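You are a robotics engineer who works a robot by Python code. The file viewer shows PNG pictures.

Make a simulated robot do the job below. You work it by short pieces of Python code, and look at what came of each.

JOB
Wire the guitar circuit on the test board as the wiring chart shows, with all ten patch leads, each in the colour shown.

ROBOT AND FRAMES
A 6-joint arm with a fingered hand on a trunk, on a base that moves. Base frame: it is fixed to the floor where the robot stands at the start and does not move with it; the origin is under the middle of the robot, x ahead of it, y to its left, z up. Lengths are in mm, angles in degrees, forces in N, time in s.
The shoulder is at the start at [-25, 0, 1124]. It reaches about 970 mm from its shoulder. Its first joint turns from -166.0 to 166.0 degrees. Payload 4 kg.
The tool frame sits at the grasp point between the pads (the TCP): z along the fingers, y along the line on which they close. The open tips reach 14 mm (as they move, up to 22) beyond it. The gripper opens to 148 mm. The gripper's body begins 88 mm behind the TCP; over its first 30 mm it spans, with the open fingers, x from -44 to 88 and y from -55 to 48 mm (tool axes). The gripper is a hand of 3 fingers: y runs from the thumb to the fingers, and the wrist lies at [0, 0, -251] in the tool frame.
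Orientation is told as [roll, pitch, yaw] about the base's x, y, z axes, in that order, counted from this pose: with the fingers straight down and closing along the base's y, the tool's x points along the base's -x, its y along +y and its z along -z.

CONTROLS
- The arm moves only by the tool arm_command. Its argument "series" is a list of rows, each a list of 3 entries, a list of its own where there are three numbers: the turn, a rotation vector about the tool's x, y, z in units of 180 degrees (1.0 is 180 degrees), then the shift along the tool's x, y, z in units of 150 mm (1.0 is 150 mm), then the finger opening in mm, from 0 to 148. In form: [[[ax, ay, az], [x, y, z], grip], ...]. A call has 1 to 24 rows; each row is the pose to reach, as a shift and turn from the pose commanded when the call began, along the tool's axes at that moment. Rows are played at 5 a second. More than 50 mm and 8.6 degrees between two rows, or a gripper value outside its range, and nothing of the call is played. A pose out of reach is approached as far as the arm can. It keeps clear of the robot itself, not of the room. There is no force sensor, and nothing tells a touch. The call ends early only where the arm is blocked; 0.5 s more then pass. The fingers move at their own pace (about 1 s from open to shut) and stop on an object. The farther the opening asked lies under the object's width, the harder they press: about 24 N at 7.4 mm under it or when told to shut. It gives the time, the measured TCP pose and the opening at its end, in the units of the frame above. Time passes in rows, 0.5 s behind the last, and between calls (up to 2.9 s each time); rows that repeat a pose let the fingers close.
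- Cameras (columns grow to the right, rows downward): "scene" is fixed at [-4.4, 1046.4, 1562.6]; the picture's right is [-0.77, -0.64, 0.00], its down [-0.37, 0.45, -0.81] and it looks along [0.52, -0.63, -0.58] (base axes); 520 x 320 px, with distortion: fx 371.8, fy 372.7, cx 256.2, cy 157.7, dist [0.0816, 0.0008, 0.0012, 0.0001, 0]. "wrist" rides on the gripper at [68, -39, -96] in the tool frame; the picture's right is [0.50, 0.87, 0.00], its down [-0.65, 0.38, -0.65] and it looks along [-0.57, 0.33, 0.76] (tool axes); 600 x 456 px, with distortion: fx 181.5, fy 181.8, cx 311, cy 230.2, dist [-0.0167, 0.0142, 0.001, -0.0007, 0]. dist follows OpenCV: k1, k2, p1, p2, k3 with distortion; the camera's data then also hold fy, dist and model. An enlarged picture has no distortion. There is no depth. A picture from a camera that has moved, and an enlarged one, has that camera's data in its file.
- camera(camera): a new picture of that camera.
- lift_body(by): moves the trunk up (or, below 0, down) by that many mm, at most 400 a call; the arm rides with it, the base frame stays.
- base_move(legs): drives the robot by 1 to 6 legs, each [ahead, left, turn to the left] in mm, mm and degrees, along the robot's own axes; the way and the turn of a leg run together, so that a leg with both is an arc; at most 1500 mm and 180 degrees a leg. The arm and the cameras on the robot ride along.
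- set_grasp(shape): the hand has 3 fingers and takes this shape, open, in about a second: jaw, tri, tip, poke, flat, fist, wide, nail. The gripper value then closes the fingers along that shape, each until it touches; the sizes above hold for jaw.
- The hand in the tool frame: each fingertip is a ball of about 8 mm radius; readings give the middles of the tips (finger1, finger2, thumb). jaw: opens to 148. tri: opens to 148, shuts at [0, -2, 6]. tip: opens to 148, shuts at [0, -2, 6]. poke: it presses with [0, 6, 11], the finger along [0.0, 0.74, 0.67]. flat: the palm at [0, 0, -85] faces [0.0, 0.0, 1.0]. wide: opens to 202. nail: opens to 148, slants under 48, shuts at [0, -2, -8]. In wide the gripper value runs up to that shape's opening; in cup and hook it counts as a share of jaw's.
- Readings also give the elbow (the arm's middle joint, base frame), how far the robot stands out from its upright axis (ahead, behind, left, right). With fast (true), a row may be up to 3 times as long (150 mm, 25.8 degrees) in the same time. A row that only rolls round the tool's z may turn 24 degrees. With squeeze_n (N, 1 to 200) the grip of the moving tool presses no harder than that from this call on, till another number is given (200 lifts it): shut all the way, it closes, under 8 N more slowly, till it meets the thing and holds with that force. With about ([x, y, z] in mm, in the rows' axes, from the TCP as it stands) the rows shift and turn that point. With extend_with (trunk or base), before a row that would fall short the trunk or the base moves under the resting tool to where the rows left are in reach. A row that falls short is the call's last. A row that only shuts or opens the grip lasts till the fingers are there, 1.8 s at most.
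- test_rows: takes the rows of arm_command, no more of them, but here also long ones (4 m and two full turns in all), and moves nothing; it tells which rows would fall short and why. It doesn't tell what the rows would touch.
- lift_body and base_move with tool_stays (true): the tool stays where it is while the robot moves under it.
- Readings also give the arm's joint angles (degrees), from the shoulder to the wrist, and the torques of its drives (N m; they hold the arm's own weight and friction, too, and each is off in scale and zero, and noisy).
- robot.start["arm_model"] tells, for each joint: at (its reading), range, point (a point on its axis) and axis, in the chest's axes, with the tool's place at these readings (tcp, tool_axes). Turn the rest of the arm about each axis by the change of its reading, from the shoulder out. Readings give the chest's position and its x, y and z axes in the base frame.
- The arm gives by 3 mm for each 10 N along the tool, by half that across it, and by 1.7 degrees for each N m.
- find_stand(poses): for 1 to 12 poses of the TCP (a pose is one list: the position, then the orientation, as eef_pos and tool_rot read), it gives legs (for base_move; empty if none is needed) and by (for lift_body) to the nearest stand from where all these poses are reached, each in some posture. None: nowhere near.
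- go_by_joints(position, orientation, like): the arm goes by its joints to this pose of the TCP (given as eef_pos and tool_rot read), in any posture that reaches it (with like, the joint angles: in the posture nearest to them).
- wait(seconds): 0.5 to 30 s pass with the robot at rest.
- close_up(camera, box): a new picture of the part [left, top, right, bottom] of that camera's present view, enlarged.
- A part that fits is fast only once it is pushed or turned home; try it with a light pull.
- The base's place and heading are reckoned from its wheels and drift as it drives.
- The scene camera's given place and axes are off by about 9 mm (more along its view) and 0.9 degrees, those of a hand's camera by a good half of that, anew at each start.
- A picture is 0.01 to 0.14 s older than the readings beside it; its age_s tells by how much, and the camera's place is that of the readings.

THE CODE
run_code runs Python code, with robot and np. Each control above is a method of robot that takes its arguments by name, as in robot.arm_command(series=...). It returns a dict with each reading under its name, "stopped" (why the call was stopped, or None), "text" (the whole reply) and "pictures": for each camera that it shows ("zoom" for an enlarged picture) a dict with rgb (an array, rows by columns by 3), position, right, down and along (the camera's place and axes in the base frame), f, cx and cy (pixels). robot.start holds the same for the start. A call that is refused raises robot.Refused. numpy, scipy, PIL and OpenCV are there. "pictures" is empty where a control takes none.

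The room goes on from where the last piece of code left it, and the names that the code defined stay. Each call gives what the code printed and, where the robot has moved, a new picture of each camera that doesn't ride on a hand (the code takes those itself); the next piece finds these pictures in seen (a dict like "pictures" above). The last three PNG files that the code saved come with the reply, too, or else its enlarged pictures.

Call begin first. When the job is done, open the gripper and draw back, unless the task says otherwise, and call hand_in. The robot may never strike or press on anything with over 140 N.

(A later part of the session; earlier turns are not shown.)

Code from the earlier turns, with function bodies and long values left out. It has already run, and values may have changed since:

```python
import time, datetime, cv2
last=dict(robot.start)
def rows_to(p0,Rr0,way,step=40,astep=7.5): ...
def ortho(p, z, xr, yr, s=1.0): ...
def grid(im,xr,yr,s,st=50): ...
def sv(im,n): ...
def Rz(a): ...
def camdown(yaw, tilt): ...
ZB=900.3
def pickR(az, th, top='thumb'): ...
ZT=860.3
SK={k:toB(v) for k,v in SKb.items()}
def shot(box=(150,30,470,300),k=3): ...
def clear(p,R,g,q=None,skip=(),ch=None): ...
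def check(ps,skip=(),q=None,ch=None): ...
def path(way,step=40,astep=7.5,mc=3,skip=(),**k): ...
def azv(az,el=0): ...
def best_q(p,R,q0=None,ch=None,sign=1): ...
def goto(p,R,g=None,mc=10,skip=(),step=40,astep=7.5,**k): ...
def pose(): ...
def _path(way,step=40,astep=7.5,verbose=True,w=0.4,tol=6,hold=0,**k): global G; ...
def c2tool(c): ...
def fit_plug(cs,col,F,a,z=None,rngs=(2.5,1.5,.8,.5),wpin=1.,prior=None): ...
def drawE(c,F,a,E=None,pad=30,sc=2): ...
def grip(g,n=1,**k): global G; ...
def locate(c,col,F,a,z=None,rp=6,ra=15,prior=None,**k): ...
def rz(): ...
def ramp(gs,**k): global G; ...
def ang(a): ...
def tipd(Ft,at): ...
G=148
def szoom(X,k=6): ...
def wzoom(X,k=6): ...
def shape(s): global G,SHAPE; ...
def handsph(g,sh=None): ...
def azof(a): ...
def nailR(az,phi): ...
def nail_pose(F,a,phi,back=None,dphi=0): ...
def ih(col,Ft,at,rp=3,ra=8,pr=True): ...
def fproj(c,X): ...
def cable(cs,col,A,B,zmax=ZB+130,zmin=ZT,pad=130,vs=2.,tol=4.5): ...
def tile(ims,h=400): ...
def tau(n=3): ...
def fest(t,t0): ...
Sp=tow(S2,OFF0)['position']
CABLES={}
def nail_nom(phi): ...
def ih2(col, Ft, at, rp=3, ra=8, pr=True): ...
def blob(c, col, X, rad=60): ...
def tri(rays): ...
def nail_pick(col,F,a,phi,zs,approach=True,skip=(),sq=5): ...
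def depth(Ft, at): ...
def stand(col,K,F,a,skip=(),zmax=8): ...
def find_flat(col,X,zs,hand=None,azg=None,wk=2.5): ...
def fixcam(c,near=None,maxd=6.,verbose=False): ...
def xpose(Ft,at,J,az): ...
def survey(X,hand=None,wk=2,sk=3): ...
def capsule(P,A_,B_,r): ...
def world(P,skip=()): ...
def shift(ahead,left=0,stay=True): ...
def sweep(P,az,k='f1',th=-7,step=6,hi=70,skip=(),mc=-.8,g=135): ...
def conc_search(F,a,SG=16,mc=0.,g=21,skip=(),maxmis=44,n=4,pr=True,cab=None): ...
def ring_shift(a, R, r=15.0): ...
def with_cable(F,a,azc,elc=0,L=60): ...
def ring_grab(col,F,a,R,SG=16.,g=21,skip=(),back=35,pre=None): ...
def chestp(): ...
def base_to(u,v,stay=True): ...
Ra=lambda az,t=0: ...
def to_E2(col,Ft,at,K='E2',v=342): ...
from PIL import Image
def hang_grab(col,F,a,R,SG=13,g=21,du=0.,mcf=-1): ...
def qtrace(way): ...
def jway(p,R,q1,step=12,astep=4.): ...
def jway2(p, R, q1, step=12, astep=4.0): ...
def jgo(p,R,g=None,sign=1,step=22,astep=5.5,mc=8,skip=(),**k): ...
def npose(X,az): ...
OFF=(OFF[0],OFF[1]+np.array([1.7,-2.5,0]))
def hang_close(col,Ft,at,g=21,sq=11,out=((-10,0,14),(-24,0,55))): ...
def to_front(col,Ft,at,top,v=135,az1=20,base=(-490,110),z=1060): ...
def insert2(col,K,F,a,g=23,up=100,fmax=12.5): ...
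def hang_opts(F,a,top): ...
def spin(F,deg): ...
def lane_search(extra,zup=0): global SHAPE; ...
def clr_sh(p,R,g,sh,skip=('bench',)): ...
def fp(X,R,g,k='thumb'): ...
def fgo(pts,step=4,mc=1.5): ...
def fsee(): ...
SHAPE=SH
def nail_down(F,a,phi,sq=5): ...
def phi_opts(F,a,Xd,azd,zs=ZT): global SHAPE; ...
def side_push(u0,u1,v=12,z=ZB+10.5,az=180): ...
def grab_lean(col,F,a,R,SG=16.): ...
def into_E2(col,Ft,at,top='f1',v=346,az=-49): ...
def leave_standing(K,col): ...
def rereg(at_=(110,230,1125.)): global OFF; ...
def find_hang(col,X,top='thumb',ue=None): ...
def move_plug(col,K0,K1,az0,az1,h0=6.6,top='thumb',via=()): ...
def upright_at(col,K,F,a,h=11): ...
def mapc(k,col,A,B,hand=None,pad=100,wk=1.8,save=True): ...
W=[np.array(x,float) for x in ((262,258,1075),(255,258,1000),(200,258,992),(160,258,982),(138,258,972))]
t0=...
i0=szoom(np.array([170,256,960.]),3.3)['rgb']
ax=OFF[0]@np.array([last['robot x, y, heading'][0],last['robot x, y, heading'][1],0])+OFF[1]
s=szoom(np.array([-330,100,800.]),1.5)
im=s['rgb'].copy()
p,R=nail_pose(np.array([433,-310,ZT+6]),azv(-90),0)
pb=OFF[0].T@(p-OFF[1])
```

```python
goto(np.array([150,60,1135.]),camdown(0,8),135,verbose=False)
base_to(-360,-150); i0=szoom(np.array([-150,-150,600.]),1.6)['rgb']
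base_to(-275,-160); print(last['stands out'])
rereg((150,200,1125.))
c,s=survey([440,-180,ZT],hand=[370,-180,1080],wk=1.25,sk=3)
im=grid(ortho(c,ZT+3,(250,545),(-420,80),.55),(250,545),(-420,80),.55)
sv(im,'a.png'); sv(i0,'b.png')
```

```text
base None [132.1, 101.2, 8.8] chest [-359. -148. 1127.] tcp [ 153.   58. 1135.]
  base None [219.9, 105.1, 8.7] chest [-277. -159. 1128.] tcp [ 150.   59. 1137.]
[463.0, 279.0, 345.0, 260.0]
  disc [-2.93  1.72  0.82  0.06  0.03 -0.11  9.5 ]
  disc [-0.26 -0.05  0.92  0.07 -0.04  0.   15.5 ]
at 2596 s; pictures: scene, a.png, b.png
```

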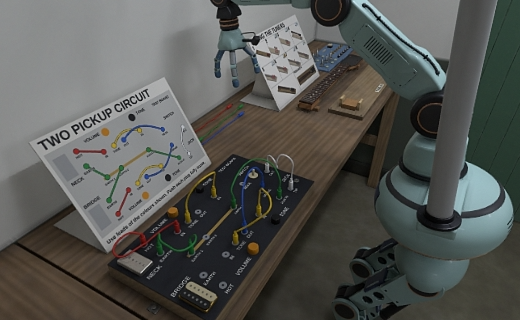

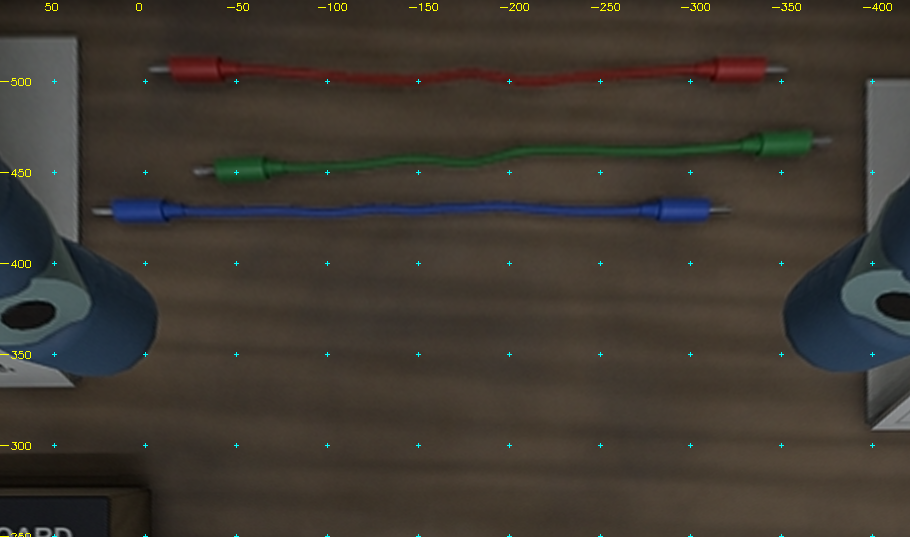

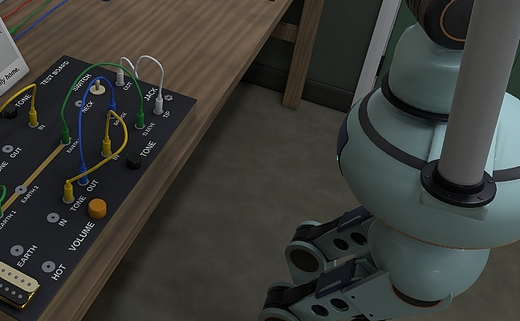

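```python
F,a=find_flat('b',[430,-298],ZT,hand=[375,-270,1045],azg=-90)
def sim_trail(J0,route,L=248):
    T=np.array([J0[0],J0[1],ZT+4.]); out=[]
    for (X0,a0),(X1,a1) in zip(route[:-1],route[1:]):
        for t in np.linspace(0,1,30):
            Jl=np.array(X0)+(np.array(X1)-np.array(X0))*t-36*azv(a0+(a1-a0)*t); h=Jl[2]-T[2]; Lh=np.sqrt(max(L*L-h*h,1)); d=Jl[:2]-T[:2]; n=np.linalg.norm(d)
            if n>Lh: T[:2]+=d/n*(n-Lh)
        out.append((T[:2].round().astype(int).tolist(),round(float(np.hypot(n,h))),round(azof(np.r_[d,0]))))
    return out
route=[((430,-311,890),-90),((370,-345,895),-115),((250,-345,895),-145),((120,-300,895),-170),((25,-200,905),-195),((20,-110,925),-200),((110,-70,975),-215),((200,-30,1005),-240),((255,60,990),-260),((280,165,965),-290),((277,235,955),-315),((262,248,908),-320)]
print(*zip(route[1:],sim_trail((430,-21),route)),sep='\n')
SH=SHAPE;SHAPE='nail'
for phi in range(0,360,60):
    p,R=nail_pose(F,a,phi); q=best_q(p,R); Rd=nailR(40,phi); pd=np.array([262,248,908.])-Rd@nail_nom(phi)[0]; qd=best_q(pd,Rd)
    print(phi,None if q is None else q.round(),clear(p,R,30,q,('bench',))[:1],'|',None if qd is None else qd[6].round(),[x for x in clear(pd,Rd,31) if x[1]!='board'][:3])
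SHAPE=SH
```

```text
lies [ 430.3 -308.6  866.3] -89.8 (65, 55)
(((370, -345, 895), -115), ([426, -70], 250, -100))
(((250, -345, 895), -145), ([407, -114], 250, -121))
(((120, -300, 895), -170), ([361, -158], 251, -147))
(((25, -200, 905), -195), ([302, -177], 251, -172))
(((20, -110, 925), -200), ([288, -175], 249, 167))
(((110, -70, 975), -215), ([288, -175], 204, 150))
(((200, -30, 1005), -240), ([288, -175], 194, 122))
(((255, 60, 990), -260), ([288, -175], 237, 98))
(((280, 165, 965), -290), ([281, -95], 251, 93))
(((277, 235, 955), -315), ([275, -20], 251, 96))
(((262, 248, 908), -320), ([274, -16], 248, 99))
0 [ 11.  61.   0.  47.   2.  65. 167.] [(6.6, 'chart2', 35)] | 91.0 [(-5.0, 'tN', 12), (12.9, 'pNVT', 26), (13.2, 'pNTI', 14)]
60 [ 10.  63.   0.  42.   2.  67. 108.] [(-4.3, 'wall', 35)] | 32.0 [(-4.1, 'cY1', 34), (1.7, 'tN', 12), (4.0, 'vN', 3)]
120 [11. 61.  0. 47.  2. 64. 47.] [(41.3, 'chart2', 16)] | -29.0 [(-5.6, 'cY1', 34), (-5.0, 'tN', 22), (12.9, 'pNVT', 6)]
180 [ 10.  63.   0.  42.   2.  67. -12.] [(41.6, 'chart2', 16)] | -88.0 [(-2.1, 'cY1', 6), (1.7, 'tN', 22), (4.0, 'vN', 13)]
240 [ 11.  61.   0.  47.   2.  65. -73.] [(41.3, 'chart2', 26)] | -149.0 [(-5.0, 'tN', 2), (12.9, 'pNVT', 16), (13.2, 'pNTI', 4)]
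300 [  10.   63.    0.   42.    2.   67. -132.] [(6.5, 'chart2', 35)] | 152.0 [(-2.1, 'cY1', 16), (1.7, 'tN', 2), (4.0, 'vN', 23)]
at 2598 s; pictures: scene, a.png
```

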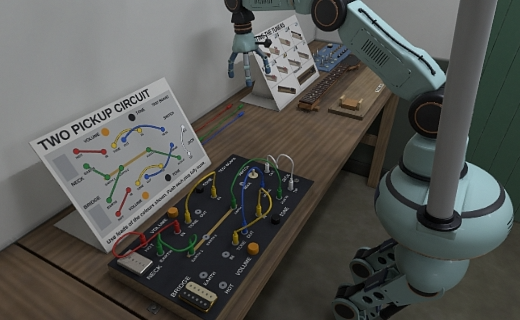

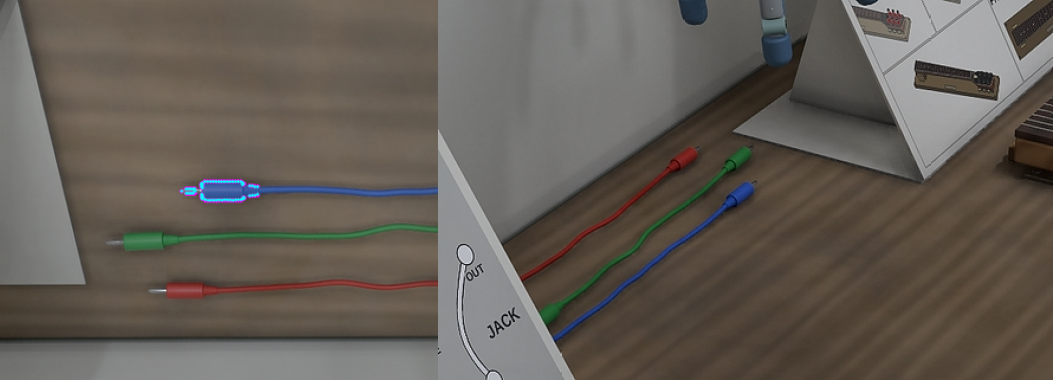

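```python
def best_putdown(phi,T=(262,-20),zup=1.5):
    global SHAPE
    SH=SHAPE;SHAPE='nail'; out=[]; Ft_=nail_nom(phi)[0]
    for u in range(244,272,3):
        for v in range(234,262,3):
            for az in range(10,80,5):
                M=np.array([u,v,908+zup]); X=M+13*azv(az); J=X-36*azv(az); uc=J[0]+(T[0]-J[0])*(J[1]-197)/(J[1]-T[1])
                if uc>241.5: continue
                Rd=nailR(az,phi); pd=X-Rd@Ft_; S=handsph(28,'nail')[:30]; D=world(pd+S[:,:3]@Rd.T,('board','cables'))
                cl=min(float((x-S[:,3]).min()) for k,x in D.items() if k!='board')
                out.append((round(cl,1),X.round(1).tolist(),az,J[:2].round().tolist(),round(float(np.hypot(J[0]-T[0],J[1]-T[1])))))
    SHAPE=SH; return sorted(out)[::-1]
o=best_putdown(300); print(*o[:10],sep='\n'); print(*[x for x in o if x[4]<=249][:6],sep='\n')
sv(find_flat.c['rgb'],'a.png')
```

```text
(7.7, [268.2, 265.4, 909.5], 20, [234.0, 253.0], 275)
(7.2, [268.6, 264.4, 909.5], 15, [234.0, 255.0], 276)
(6.9, [267.3, 258.5, 909.5], 30, [236.0, 240.0], 262)
(6.6, [267.8, 263.5, 909.5], 25, [235.0, 248.0], 270)
(6.6, [265.6, 264.4, 909.5], 15, [231.0, 255.0], 277)
(6.5, [268.2, 262.4, 909.5], 20, [234.0, 250.0], 272)
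(6.4, [267.8, 260.5, 909.5], 25, [235.0, 245.0], 267)
(6.0, [266.6, 253.5, 909.5], 35, [237.0, 233.0], 254)
(5.9, [268.8, 263.3, 909.5], 10, [233.0, 257.0], 278)
(5.9, [262.6, 264.4, 909.5], 15, [228.0, 255.0], 277)
(5.0, [266.0, 251.4, 909.5], 40, [238.0, 228.0], 249)
(5.0, [266.0, 248.4, 909.5], 40, [238.0, 225.0], 246)
(4.9, [250.5, 248.3, 909.5], 60, [232.0, 217.0], 239)
(4.1, [261.4, 247.0, 909.5], 50, [238.0, 219.0], 241)
(4.1, [261.4, 244.0, 909.5], 50, [238.0, 216.0], 238)
(3.9, [257.5, 244.6, 909.5], 55, [237.0, 215.0], 237)
at 2598 s; pictures: a.png
```

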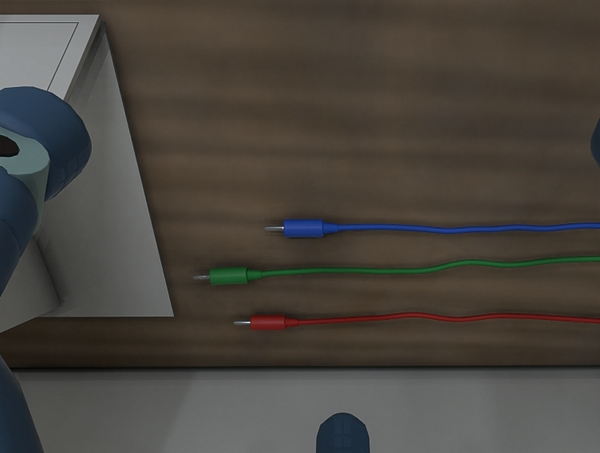

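```python
def nail_pick_lo(col,F,a,phi,zs,mc=3,sq=5):
    a=np.array([a[0],a[1],0]);a/=np.linalg.norm(a);F=np.array([F[0],F[1],zs+6])
    if SHAPE!='nail': shape('nail')
    p,R=nail_pose(F,a,phi); grip(30,1)
    goto(p+[-90,50,130],R,30,verbose=False,mc=5); path([(p+[-10,12,45],R),(p+[0,0,25],R)],step=20,verbose=False,mc=mc)
    return nail_pick(col,F,a,phi,zs,approach=False,sq=sq)
Ft,at=nail_pick_lo('b',F,a,300,ZT); i0=nail_pick.ims[-1]
path([npose((375,-305,892),-105),npose((300,-320,895),-130),npose((200,-325,895),-152)],step=12,astep=5,w=0,mc=4); print(rz())
sv(tile([i0,szoom(np.array([330,-180,870.]),3.2)['rgb']],380),'a.png')
```

```text
refit [-1.62  0.78  1.23] -1.4 (58, 35)
  down -3 4.4
  held r [15.2 13.7 16. ] z [-8.5 -9.5 -9.1] 16.1 2611.8
at [ 214.47 -322.4   890.5 ] gap 16.1 q [ 19.  30.   0. 106.   4.  36. -81.] clr (16.4, 'chart2', 35)
('r', array([15.2, 14.1, 16. ]), 'z', array([-8.5, -9.1, -9.1]), 16.1, 2616.4)
at 2616 s; pictures: scene, a.png
```

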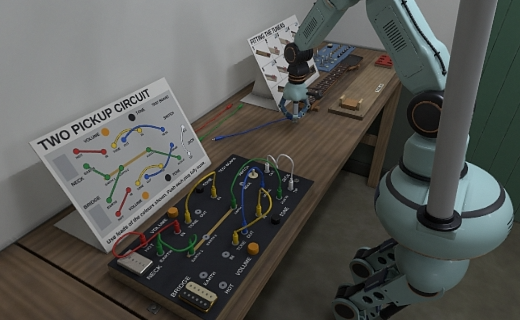

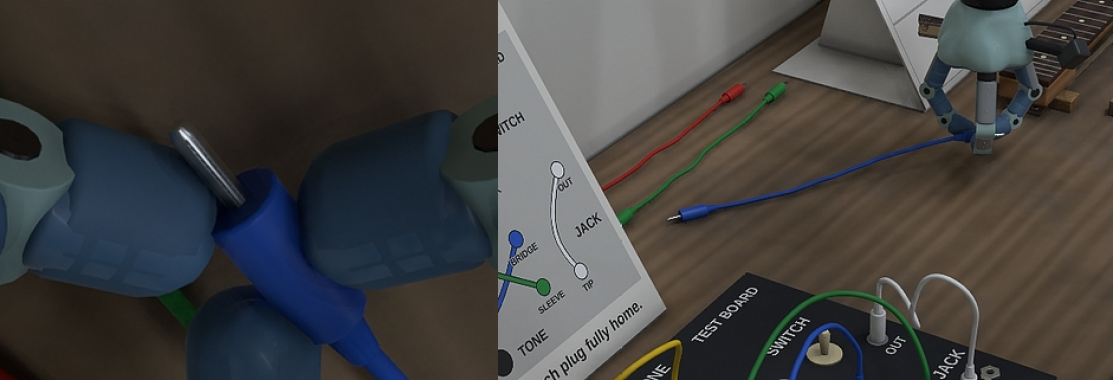

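```python
base_to(-350,0); print(rz())
way=[npose((100,-295,895),-172),npose((10,-205,905),-192),npose((5,-110,925),-200)]
qtrace(way); path(way,step=12,astep=5,w=0,mc=4); print(rz())
def see_trail(col,X,z=ZT+6,k=3.2):
    s=szoom(np.array(X,float),k); o,d,w=blob(s,col,np.array([X[0],X[1],z]),70); M=o+d*(z-o[2])/d[2]; print('  trailing plug about',M.round()); return s['rgb']
sv(see_trail('b',[300,-170,870]),'a.png')
```

```text
base None [123.3, 244.0, 8.8] chest [-349.   -1. 1127.] tcp [ 216. -324.  890.]
('r', array([15.2, 13. , 16. ]), 'z', array([-8.5, -9. , -9.1]), 16.0, 2620.5)
  n 24 min q5 27.0 maxstep [2. 2. 0. 4. 1. 2. 4.] err 0.2 end [ 19.  13.   0. 133.   5.  27. -34.]
at [  16.62 -119.02  920.5 ] gap 16.0 q [ 18.  13.   0. 133.   5.  27. -34.] clr (29.3, 'bench', 10)
('r', array([15.2, 13.6, 16. ]), 'z', array([-8.5, -8.6, -9.1]), 16.0, 2626.9)
  trailing plug about [284. -99. 866.]
at 2627 s; pictures: scene, a.png
```

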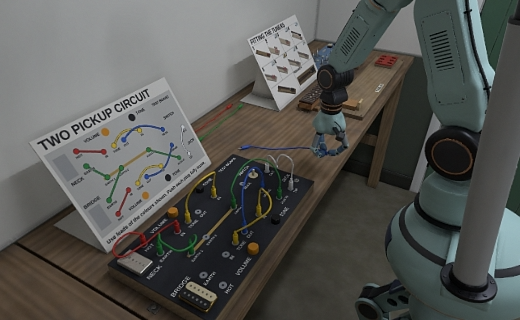

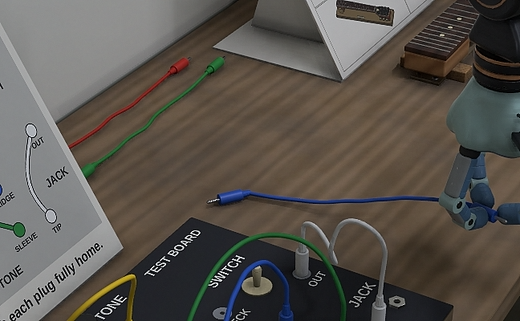

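```python
route=[((5,-110,925),-200),((100,-80,1000),-212),((195,-35,1050),-235),((250,50,1035),-258),((272,150,975),-280),((272,205,958),-295)]
print(*zip(route[1:],sim_trail((275,-120),route)),sep='\n')
way=[npose(X,az) for X,az in route[1:]]; qtrace(way); print(check(rows_to(*pose(),[(w[0],w[1],G) for w in way],12,5)))
path(way[:3],step=13,astep=5,w=0,mc=4); i0=szoom(np.array([260,-40,920.]),3)['rgb']
path(way[3:],step=10,astep=5,w=0,mc=0); print(rz())
sv(tile([i0,szoom(np.array([260,0,900.]),3.5)['rgb']],420),'a.png')
```

```text
(((100, -80, 1000), -212), ([275, -120], 199, 172))
(((195, -35, 1050), -235), ([275, -120], 203, 137))
(((250, 50, 1035), -258), ([275, -120], 218, 97))
(((272, 150, 975), -280), ([274, -107], 250, 92))
(((272, 205, 958), -295), ([272, -57], 250, 94))
  n 39 min q5 29.0 maxstep [1. 1. 0. 3. 1. 2. 4.] err 0.2 end [-20.  40.   0.  75.  -3.  59. 106.]
(np.float64(0.1878399311836863), (34.9, 'pNTI', 13), np.float64(4.167018726914677), array([-20.17,  39.63,   0.  ,  74.55,  -3.09,  58.6 , 105.51]))
at [ 248.51   35.37 1030.5 ] gap 15.6 q [-5. 27.  0. 83. -1. 62. 52.] clr (67.7, 'bench', 0)
at [262.   194.21 953.5 ] gap 15.7 q [-20.  39.   0.  75.  -3.  58. 105.] clr (34.9, 'pNTI', 13)
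('r', array([16. , 13.9, 16. ]), 'z', array([-8.8, -9.1, -9.1]), 15.7, 2637.5)
at 2638 s; pictures: scene, a.png
```

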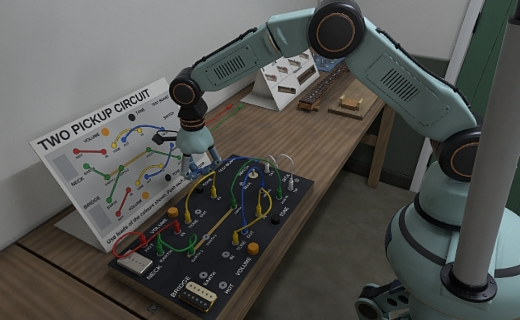

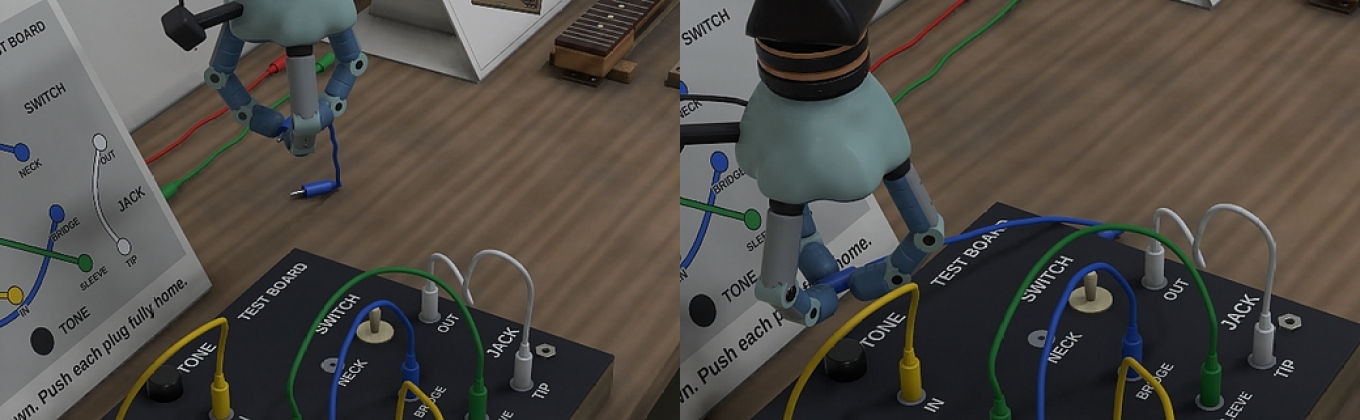

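```python
way=[npose((262,238,942),-300),npose((252,246,922),-300),npose((250.5,246,912),-300)]
print([clear(w[0],w[1],16)[:2] for w in way])
path(way,step=5,astep=4,w=0,mc=0,skip=('cY1',),hold=1); print(rz())
sv(tile([szoom(np.array([235,-10,890.]),5)['rgb'],robot.camera(camera='wrist')['pictures']['wrist']['rgb']],420),'a.png')
```

```text
[[(9.8, 'pNTI', 13), (11.6, 'cY1', 13)], [(-1.6, 'cY1', 14), (4.8, 'pNTI', 14)], [(-9.3, 'cY1', 15), (4.0, 'pNTI', 14)]]
at [239.6  236.13 907.5 ] gap 12.4 q [-25.  42.   0.  78.  -4.  52. 116.] clr (4.5, 'pNTI', 15)
('r', array([15.3, 12.8, 13.6]), 'z', array([-7.7, -8. , -9.1]), 12.4, 2641.5)
at 2642 s; pictures: scene, a.png
```

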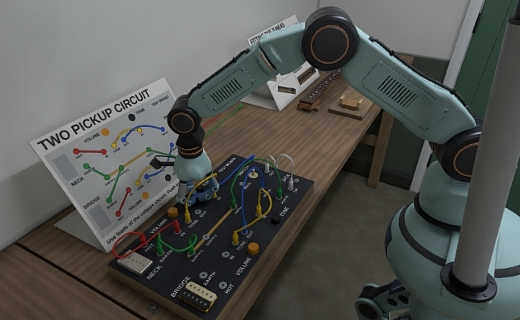

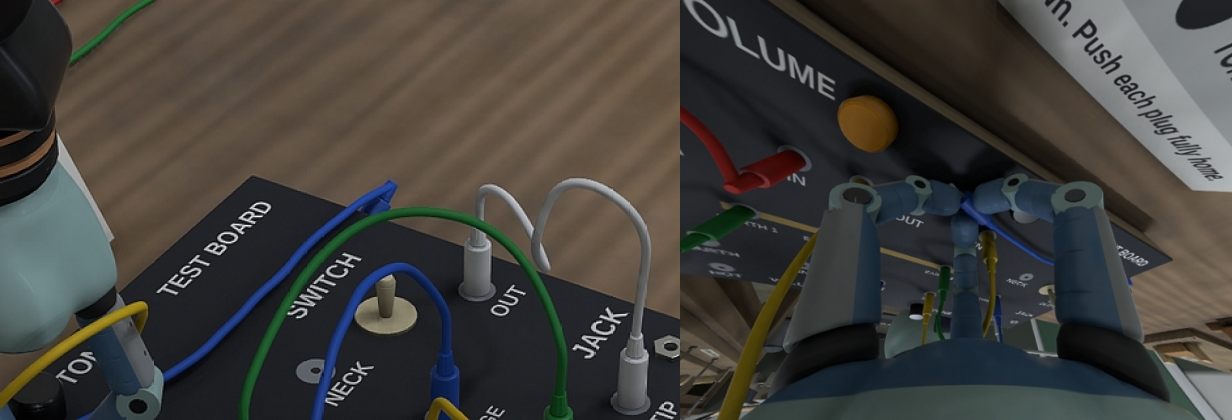

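```python
def put_lane(g=28,dz=3):
    p,R=pose(); p[2]=ZB+dz; _path([(p,R)],w=0,step=3,hold=1); ramp(list(np.linspace(14,g,8)),squeeze_n=5)
    path([(p+[2,0,22],R),(p+[14,2,50],R),(p+[25,2,150],R)],step=10,mc=-1,verbose=False,skip=('cables',),w=0)
put_lane()
c,s=survey([225,-20,885],hand=[190,-75,1075],wk=2.4,sk=4)
sv(tile([c['rgb'],s['rgb'],szoom(np.array([235,230,910.]),4)['rgb']],400),'a.png')
```

```text
at 2655 s; pictures: scene, a.png
```

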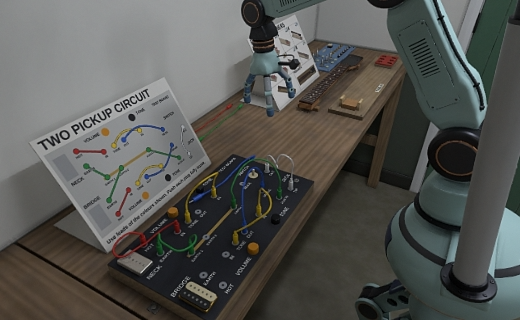

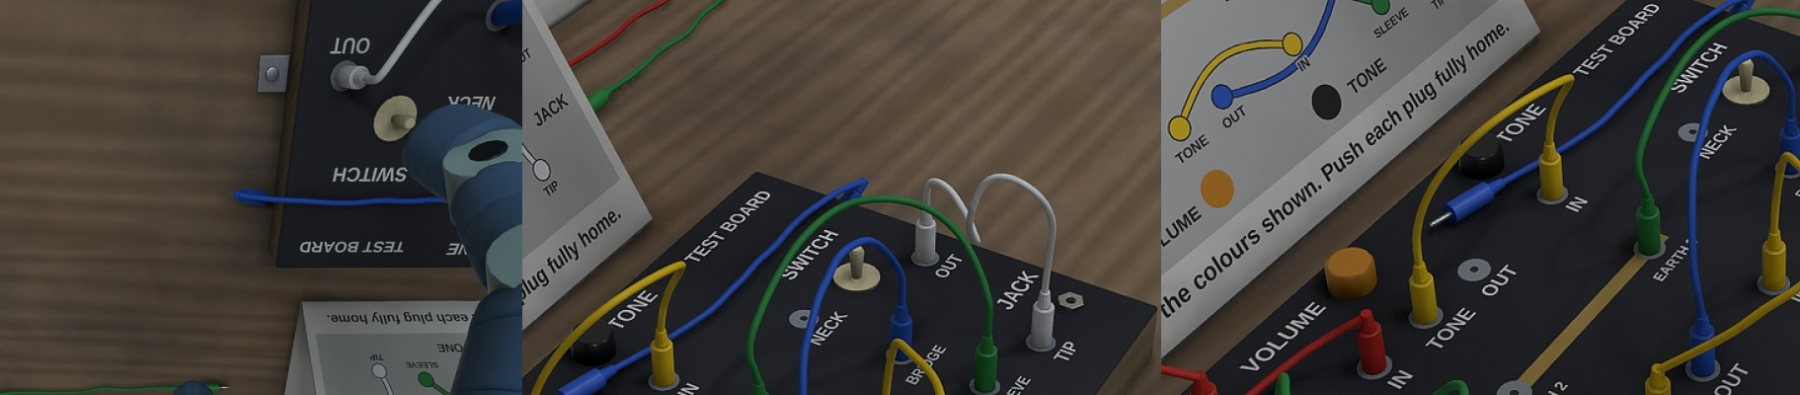

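```python
X=np.array([228,-18,885.])
goto(np.array([240,-110,1010.]),camdown(120,-10),135,hold=2,verbose=False); print(last['joint angles'])
c1=wzoom(X,3.5); s=fixcam(szoom(X+[-30,25,25],6),X)
sv(tile([c1['rgb'],s['rgb']],450),'a.png'); print(c1['position'])
```

```text
[13.3, 33.3, 0.0, 76.4, 9.2, 70.1, 161.8]
[ 285.16 -186.38 1093.3 ]
at 2663 s; pictures: scene, a.png
```

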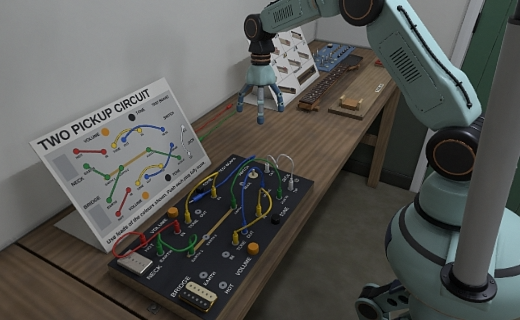

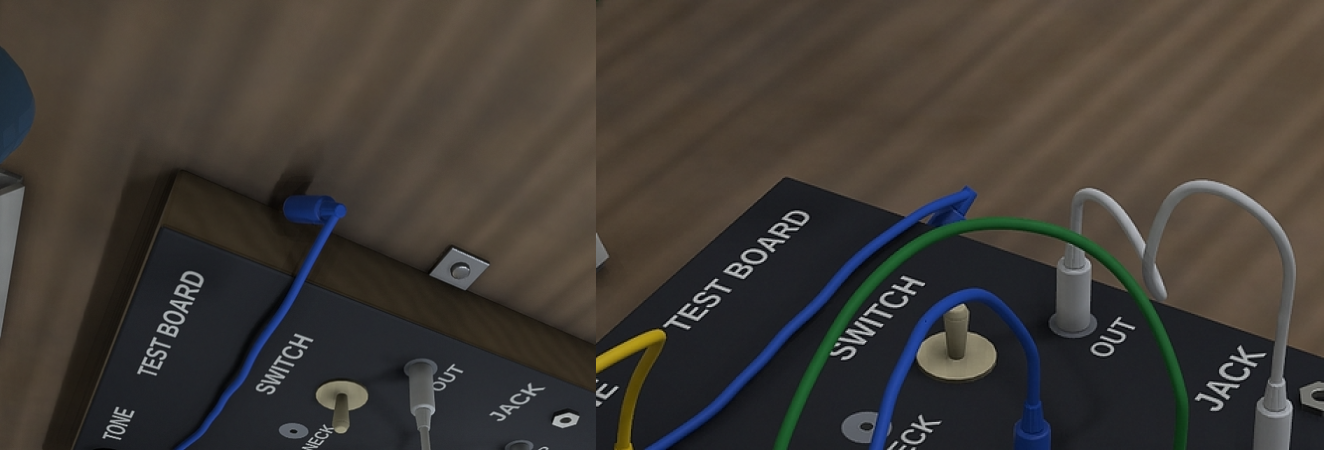

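```python
goto(np.array([175,-105,985.]),camdown(20,-10),135,hold=2,verbose=False); c2=wzoom(X,3.5); print(c2['position'])
M,res=tri([blob(c1,'b',X,45),blob(c2,'b',X,45)]); print(M,res)
a0=azv(70,-52); F,a=locate([c1,c2],'b',M+13*a0,a0,rp=3,ra=20,prior=lambda F_,a_:[((F_+13.5*a_)[2]-ZT-1.3)/1.5])
print('F',F,'az',round(azof(a)),'tilt',round(np.degrees(np.arccos(-a[2]))),'joint',(F-36*a).round(),'tip',(F+13.5*a).round(),fit_plug.info)
sv(tile([drawE(c1,F,a,fit_plug.E[0],pad=120),drawE(c2,F,a,fit_plug.E[1],pad=120)],450),'a.png')
with_cable(F,a,90,3,60); Rs=conc_search(F,a,mc=.8,SG=17)
```

```text
[  91.06 -136.52 1067.3 ]
[225.13 -24.93 878.21] [0.8, 0.8]
F [229.97 -14.7  870.8 ] az 61 tilt 55 joint [216. -40. 891.] tip [235.  -5. 863.] (92, 53)
   0 mis 0 clr 2.9 z [ 0.4   0.71 -0.57] thumb az 169 [ 24.  44.   0. 106.  80.  59. -92.] [[229, -18, 896], [234, -39, 873], [207, -23, 873]]
   1 mis 0 clr 2.9 z [ 0.4   0.71 -0.57] thumb az 60 [ 24.  44.   0. 106.  80.  59.  28.] [[234, -39, 873], [207, -23, 873], [229, -18, 896]]
   2 mis 0 clr 2.5 z [ 0.4   0.71 -0.57] thumb az 162 [ 24.  44.   0. 106.  80.  59. -82.] [[231, -19, 895], [232, -40, 871], [206, -21, 876]]
   3 mis 0 clr 2.5 z [ 0.4   0.71 -0.57] thumb az 43 [ 24.  44.   0. 106.  80.  59.  38.] [[232, -40, 871], [206, -21, 876], [231, -19, 895]]
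at 2672 s; pictures: scene, a.png
```

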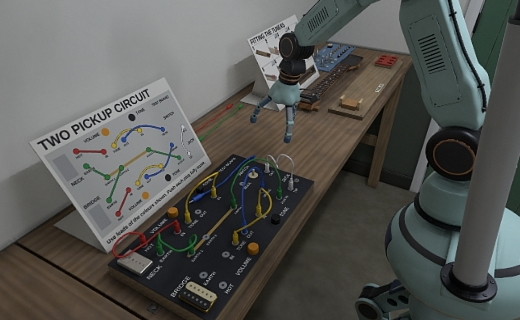

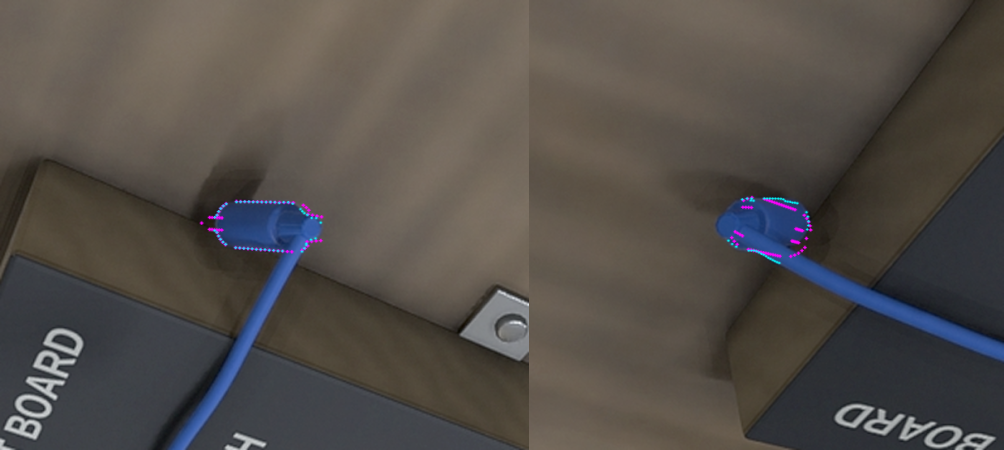

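```python
CABLES.pop('tmp',None)
goto(np.array([270,-70,1000.]),camdown(150,-15),135,hold=2,verbose=False); c3=wzoom(X,3.5); print(c3['position'])
best=[]
for tl in (35,45,55):
  for az in (50,70):
    a0=azv(az,tl-90); F_,a_=locate([c1,c2,c3],'b',M+[0,0,3]+13*a0,a0,rp=2.5,ra=8,prior=lambda F_,a_:[((F_+13.5*a_)[2]-ZT-1.3)/1.5]); best.append((fit_plug.info[1],F_,a_,fit_plug.E)); print(F_.round(1),round(azof(a_)),round(np.degrees(np.arccos(-a_[2]))),fit_plug.info)
_,F,a,E=max(best,key=lambda b:b[0]); print('joint',(F-36*a).round(),'tip',(F+13.5*a).round())
sv(tile([drawE(c,F,a,e,pad=120) for c,e in zip((c1,c2,c3),E)],420),'a.png')
```

```text
[ 353.   -117.44 1075.32]
[229.5 -14.2 870.1] 63 54 (142, 91)
[229.7 -14.3 870.3] 62 54 (140, 93)
[229.6 -14.3 870.3] 62 54 (138, 91)
[229.5 -14.1 870.1] 63 54 (143, 92)
[229.6 -14.2 870.2] 62 54 (140, 92)
[229.5 -14.2 870.1] 62 54 (142, 92)
joint [216. -40. 891.] tip [235.  -5. 862.]
at 2680 s; pictures: scene, a.png
```

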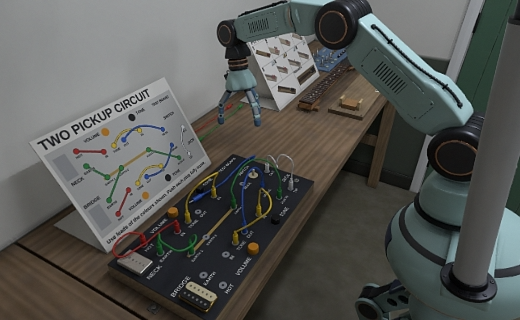

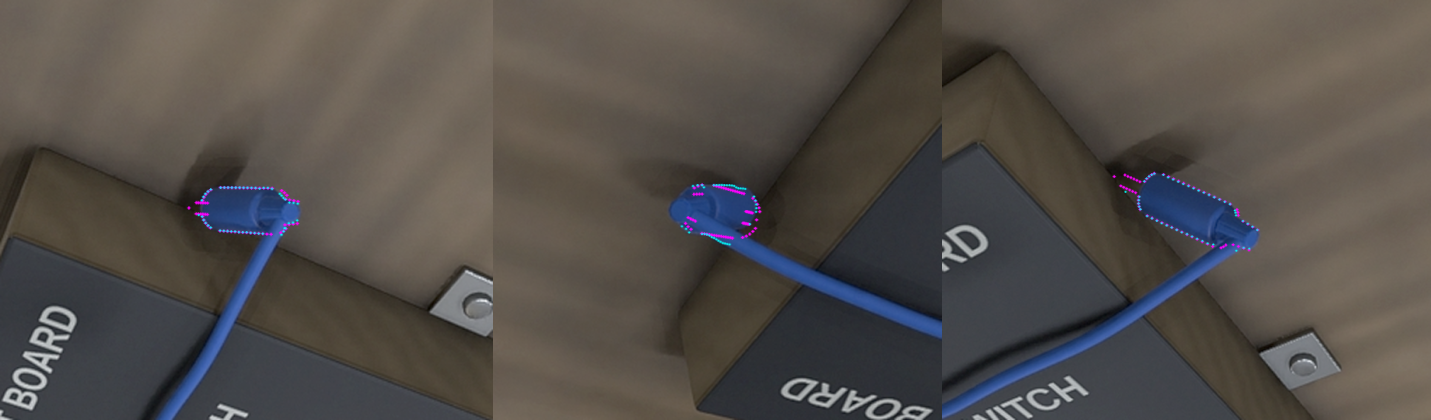

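```python
J=F-36*a; C=cable([c1,c2,c3],'b',J,np.array([224,25,903.]),pad=30,zmin=880,zmax=920); print(C.round().tolist())
CABLES['tmp']=C[1:]
S=handsph(21,'jaw'); out=[]
for tl in (30,35,40,45,50,55):
  for daz in (-15,0,15):
    for ro in range(0,120,10):
        R=pickR(azof(a)+daz,tl,'thumb')@Rz(ro); z=R[:,2]; p=F-a*17+ring_shift(a,R)-z*6
        cl={}
        for bk in (0,10,20,30):
            D=world(p-z*bk+S[:,:3]@R.T)
            for k,v in D.items(): cl[k]=min(cl.get(k,1e9),float((v-S[:,3]).min()))
        m=np.degrees(np.arccos(z@a)); sc=min(cl['ctmp']-1,cl['bench']+1,cl['board']-1,4)-m*.08
        out.append((round(sc,1),tl,daz,ro,round(m),{k:round(cl[k],1) for k in ('ctmp','bench','board')}))
out.sort(key=lambda o:-o[0]); print(*out[:8],sep='\n')
sv(c3['rgb'],'a.png')
```

```text
[[217.0, -40.0, 892.0], [220.0, -36.0, 892.0], [220.0, -31.0, 893.0], [220.0, -26.0, 895.0], [220.0, -22.0, 897.0], [220.0, -17.0, 898.0], [220.0, -12.0, 900.0], [220.0, -7.0, 901.0], [220.0, -2.0, 902.0], [220.0, 2.0, 904.0], [220.0, 7.0, 904.0], [220.0, 12.0, 905.0], [220.0, 17.0, 906.0], [220.0, 22.0, 906.0]]
(np.float64(2.1), 30, 0, 30, 24, {'ctmp': 5.6, 'bench': 3.4, 'board': 9.5})
(np.float64(1.7), 30, 15, 40, 26, {'ctmp': 4.8, 'bench': 3.1, 'board': 8.7})
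(np.float64(1.7), 35, 0, 30, 19, {'ctmp': 5.0, 'bench': 2.2, 'board': 9.5})
(np.float64(1.6), 30, -15, 20, 26, {'ctmp': 4.7, 'bench': 4.0, 'board': 5.6})
(np.float64(1.6), 30, 0, 40, 24, {'ctmp': 4.5, 'bench': 2.5, 'board': 6.0})
(np.float64(1.2), 30, 15, 30, 26, {'ctmp': 4.3, 'bench': 3.9, 'board': 6.0})
(np.float64(1.0), 35, 15, 40, 22, {'ctmp': 5.1, 'bench': 1.8, 'board': 9.3})
(np.float64(1.0), 40, 0, 30, 14, {'ctmp': 4.1, 'bench': 1.1, 'board': 9.4})
at 2680 s; pictures: a.png
```

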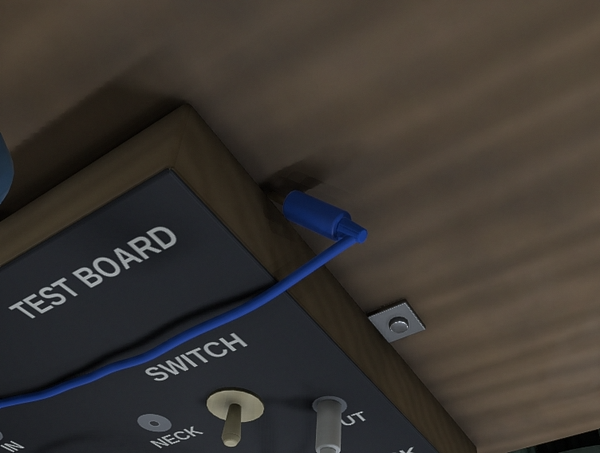

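```python
for ro in (30,150,270):
    R=pickR(azof(a),35,'thumb')@Rz(ro); p=F-a*17+ring_shift(a,R)-R[:,2]*6; ct=R.T@(C[5]-p); q=best_q(p,R)
    print(ro,'cable at tool az',round(azof(ct))%360,None if q is None else q.round(),clear(p,R,21,q)[:3])
    if 170<azof(ct)%360<250: Rb=R
Ft,at=ring_grab('b',F,a,Rb,SG=17)
```

```text
30 cable at tool az 214 [ 17.  37.   0. 105.  61.  43.  79.] [(2.2, 'bench', 0), (8.9, 'ctmp', 20), (9.5, 'board', 10)]
150 cable at tool az 94 [  17.   37.    0.  105.   61.   43. -161.] [(2.2, 'bench', 20), (8.9, 'ctmp', 10), (9.5, 'board', 0)]
270 cable at tool az 334 [ 17.  37.   0. 105.  61.  43. -41.] [(2.2, 'bench', 10), (8.9, 'ctmp', 0), (9.5, 'board', 20)]
  refit [-1.1 -0.1 -0.4] [ 0.02 -0.02 -0.01] (47, 39)
  contact 0.0
   [10.1 -6.8  8.8] [ 0.7  -0.52  0.5 ] ang 60.0 s [ -8.1 -23.5  -5.7] d [10.5  8.3 11.3] (22, 12) gap 15.3
   in [5.1, 7.4, 0.9] r [12.5 12.3 13.1] z [3.8 3.9 5.4] 15.3 2688.9
at 2689 s; pictures: scene, a.png
```

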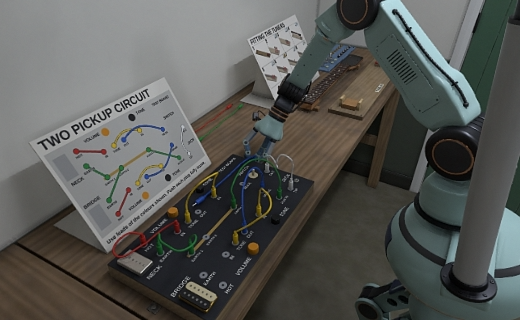

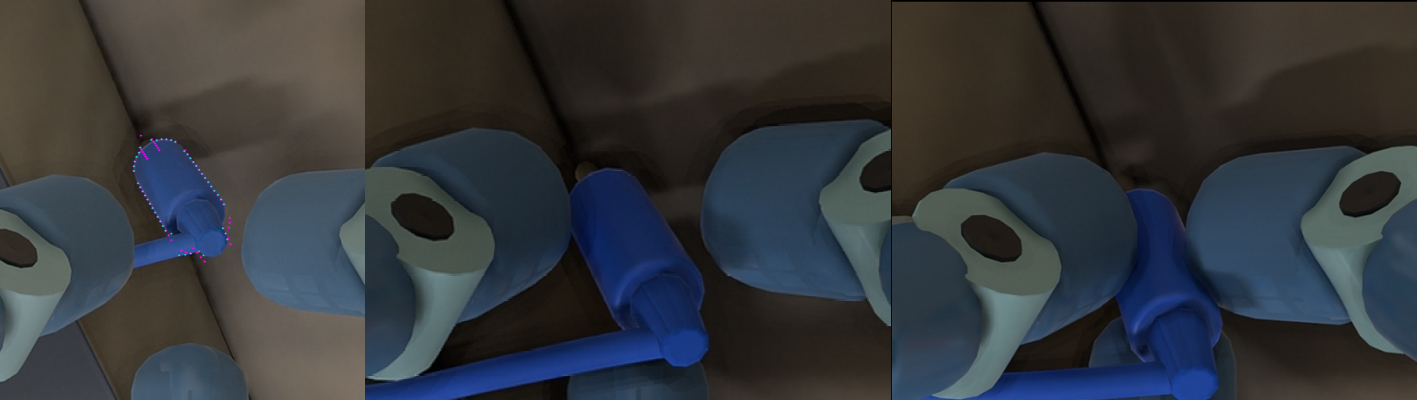

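```python
def ih4(col,guesses,pr=True):
    c=c2tool(shot((260,162,360,238),6)); t=np.array(last['fingertips']); Cc=np.array([0,0,t[:,2].mean()]); best=None
    for Ft0,at0 in guesses:
        at0=np.array(at0,float)/np.linalg.norm(at0); Ft0=np.array(Ft0,float)
        def pri(F,a): d=Cc-F; d=d-(d@a)*a; return list(d/1.2)+list((a-at0)/.15)
        Ft,at=locate(c,col,Ft0,at0,rp=2,ra=4,prior=pri); sc=fit_plug.info[1]
        if best is None or sc>best[0]: best=(sc,Ft,at,fit_plug.E,fit_plug.info)
    _,Ft,at,E,info=best; ih.c=c; ih4.im=drawE(c,Ft,at,E[0],pad=200)
    print('  ',Ft.round(1),at.round(2),'ang',ang(at),'s',((t-Ft)@at).round(1),'d',tipd(Ft,at),info,'gap',last['finger_gap']); return Ft,at
p,R=pose(); a0=R.T@a
path([(p-R[:,2]*12+[0,-2,4],R),(p+[-3,-12,48],R)],step=6,w=0,mc=-4,verbose=False)
grip(6,3,squeeze_n=12)
Ft,at=ih4('b',[([0,0,4]+k*s_,k) for k in (a0,(a0+[0,0,1])/np.linalg.norm(a0+[0,0,1]),np.array([0,0,1.])) for s_ in (15,18)]); print(a0,depth(Ft,at),*rz())
sv(tile([ih4.im,szoom(np.array([240,80,900.]),3)['rgb']],400),'a.png')
```

```text
[-2.  -1.4 20.4] [-0.08 -0.08  0.99] ang 6.4 s [-17.9 -16.4 -16.1] d [11.  10.3 12. ] (20, 17) gap 13.6
[-0.17 -0.29  0.94] [5.3, 5.3, 6.0] r [10.5 10.8 12.1] z [3.8 3.8 3.6] 13.6 2691.8
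at 2692 s; pictures: scene, a.png
```

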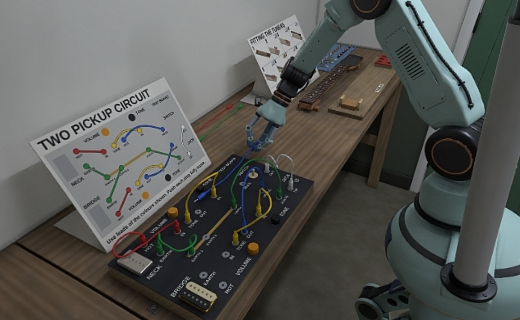

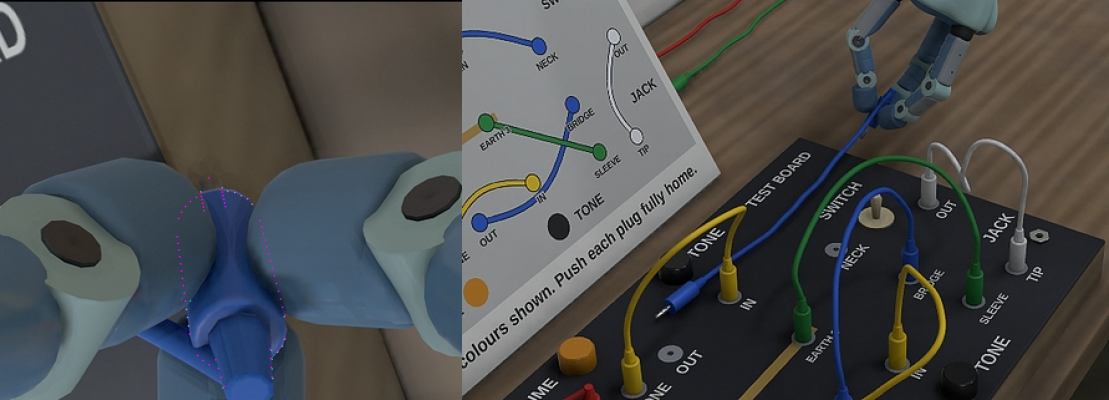

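```python
ih2_old=ih2
def ih2(col,Ft,at,rp=3,ra=8,pr=True):
    Cc=np.array([0,0,4.]); s_=float((Ft-Cc)@at); k=(at+[0,0,1])/np.linalg.norm(at+[0,0,1])
    Ft,at=ih4(col,[(Ft,at),(Cc+k*s_,k),(Cc+k*(s_+2),k)]); return Ft,at
Ft,at=to_front('b',Ft,at,'f1',v=342,az1=-45,base=(-480,150),z=1070)
```

```text
base None [-26.0, 367.1, 9.0] chest [-479.  146. 1126.] tcp [ 130.  -67. 1190.]
at [ -75.59  342.63 1070.26] gap 13.4 q [-35.   6.   0. 112. -13.  57. 146.] clr (102.4, 'cY2', 0)
   [-0.3 -1.7 18.5] [-0.04 -0.03  1.  ] ang 2.7 s [-14.6 -14.5 -13.4] d [11.2 11.7 11. ] (22, 17) gap 13.4
[6.1, 5.4, 5.4] r [10.8 10.8 12.4] z [4.5 3.8 4.9] 13.4 2717.4
at 2720 s; pictures: scene, a.png
```

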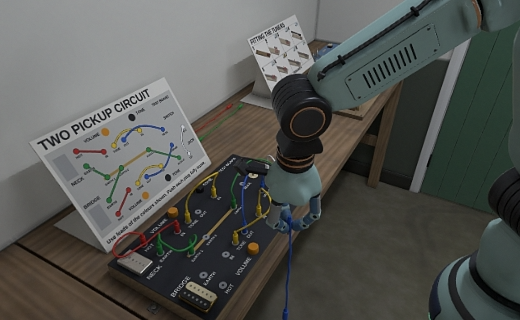

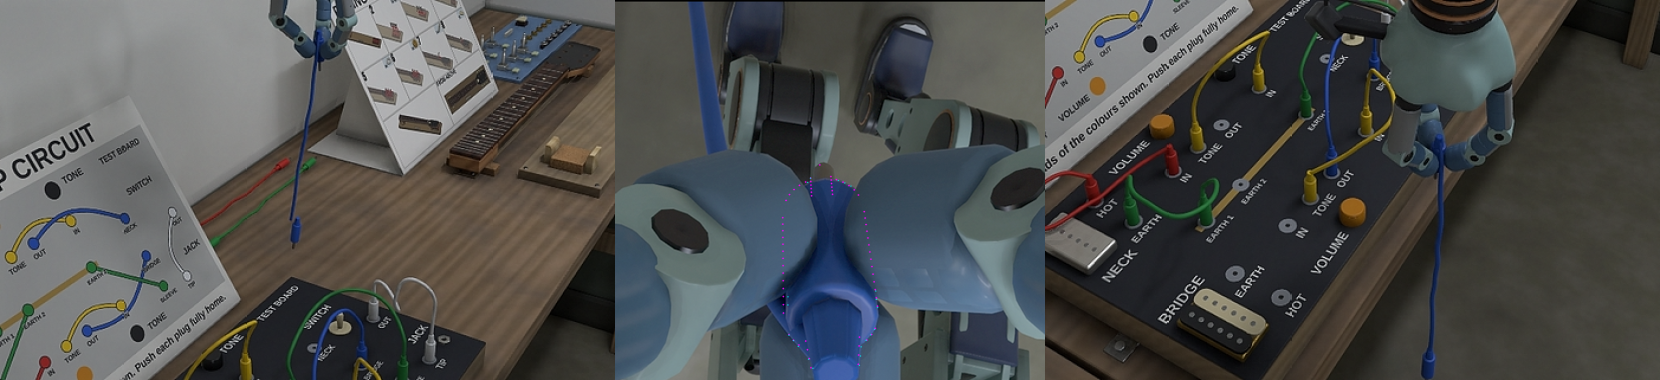

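```python
F,a=into_E2('b',Ft,at)
F,a=stand('b','E2',F,a,skip=('cables',),zmax=8)
d=-(F+13.5*a-SK['E2'])[2]; assert d>5.8, d
leave_standing('E2','b')
```

```text
at [137.41 325.29 943.73] gap 13.4 q [-20.  40.   0.  76.  -6.  56. 131.] clr (7.1, 'cY1', 6)
  tip [-4.3  0.1  9.7] axis [ 0.01 -0.02 -1.  ] (61, 38) [25, 36] fix [-2.2  3.1]
  tip [1.2 0.8 4.5] axis [ 0.02 -0.02 -1.  ] (63, 44) [25, 38] fix [-2.3  1.9]
  tip [-0.3 -0.7  2.5] axis [ 0.   -0.03 -1.  ] (62, 37) [25, 37] fix [-1.3  2.5]
  tip [ 0.4 -0.4  1.4] axis [ 0.01 -0.03 -1.  ] (61, 37) [26, 35] fix [0.9 3. ]
  push  1:-0.3 4:-0.1 6:3.4 9:1.8
  tip [-0.6  0.3 -6.1] axis [-0.03  0.   -1.  ] (61, 37) [24, 37] fix [-1.6  2.3]
at 2737 s; pictures: scene, b.png, a.png
```

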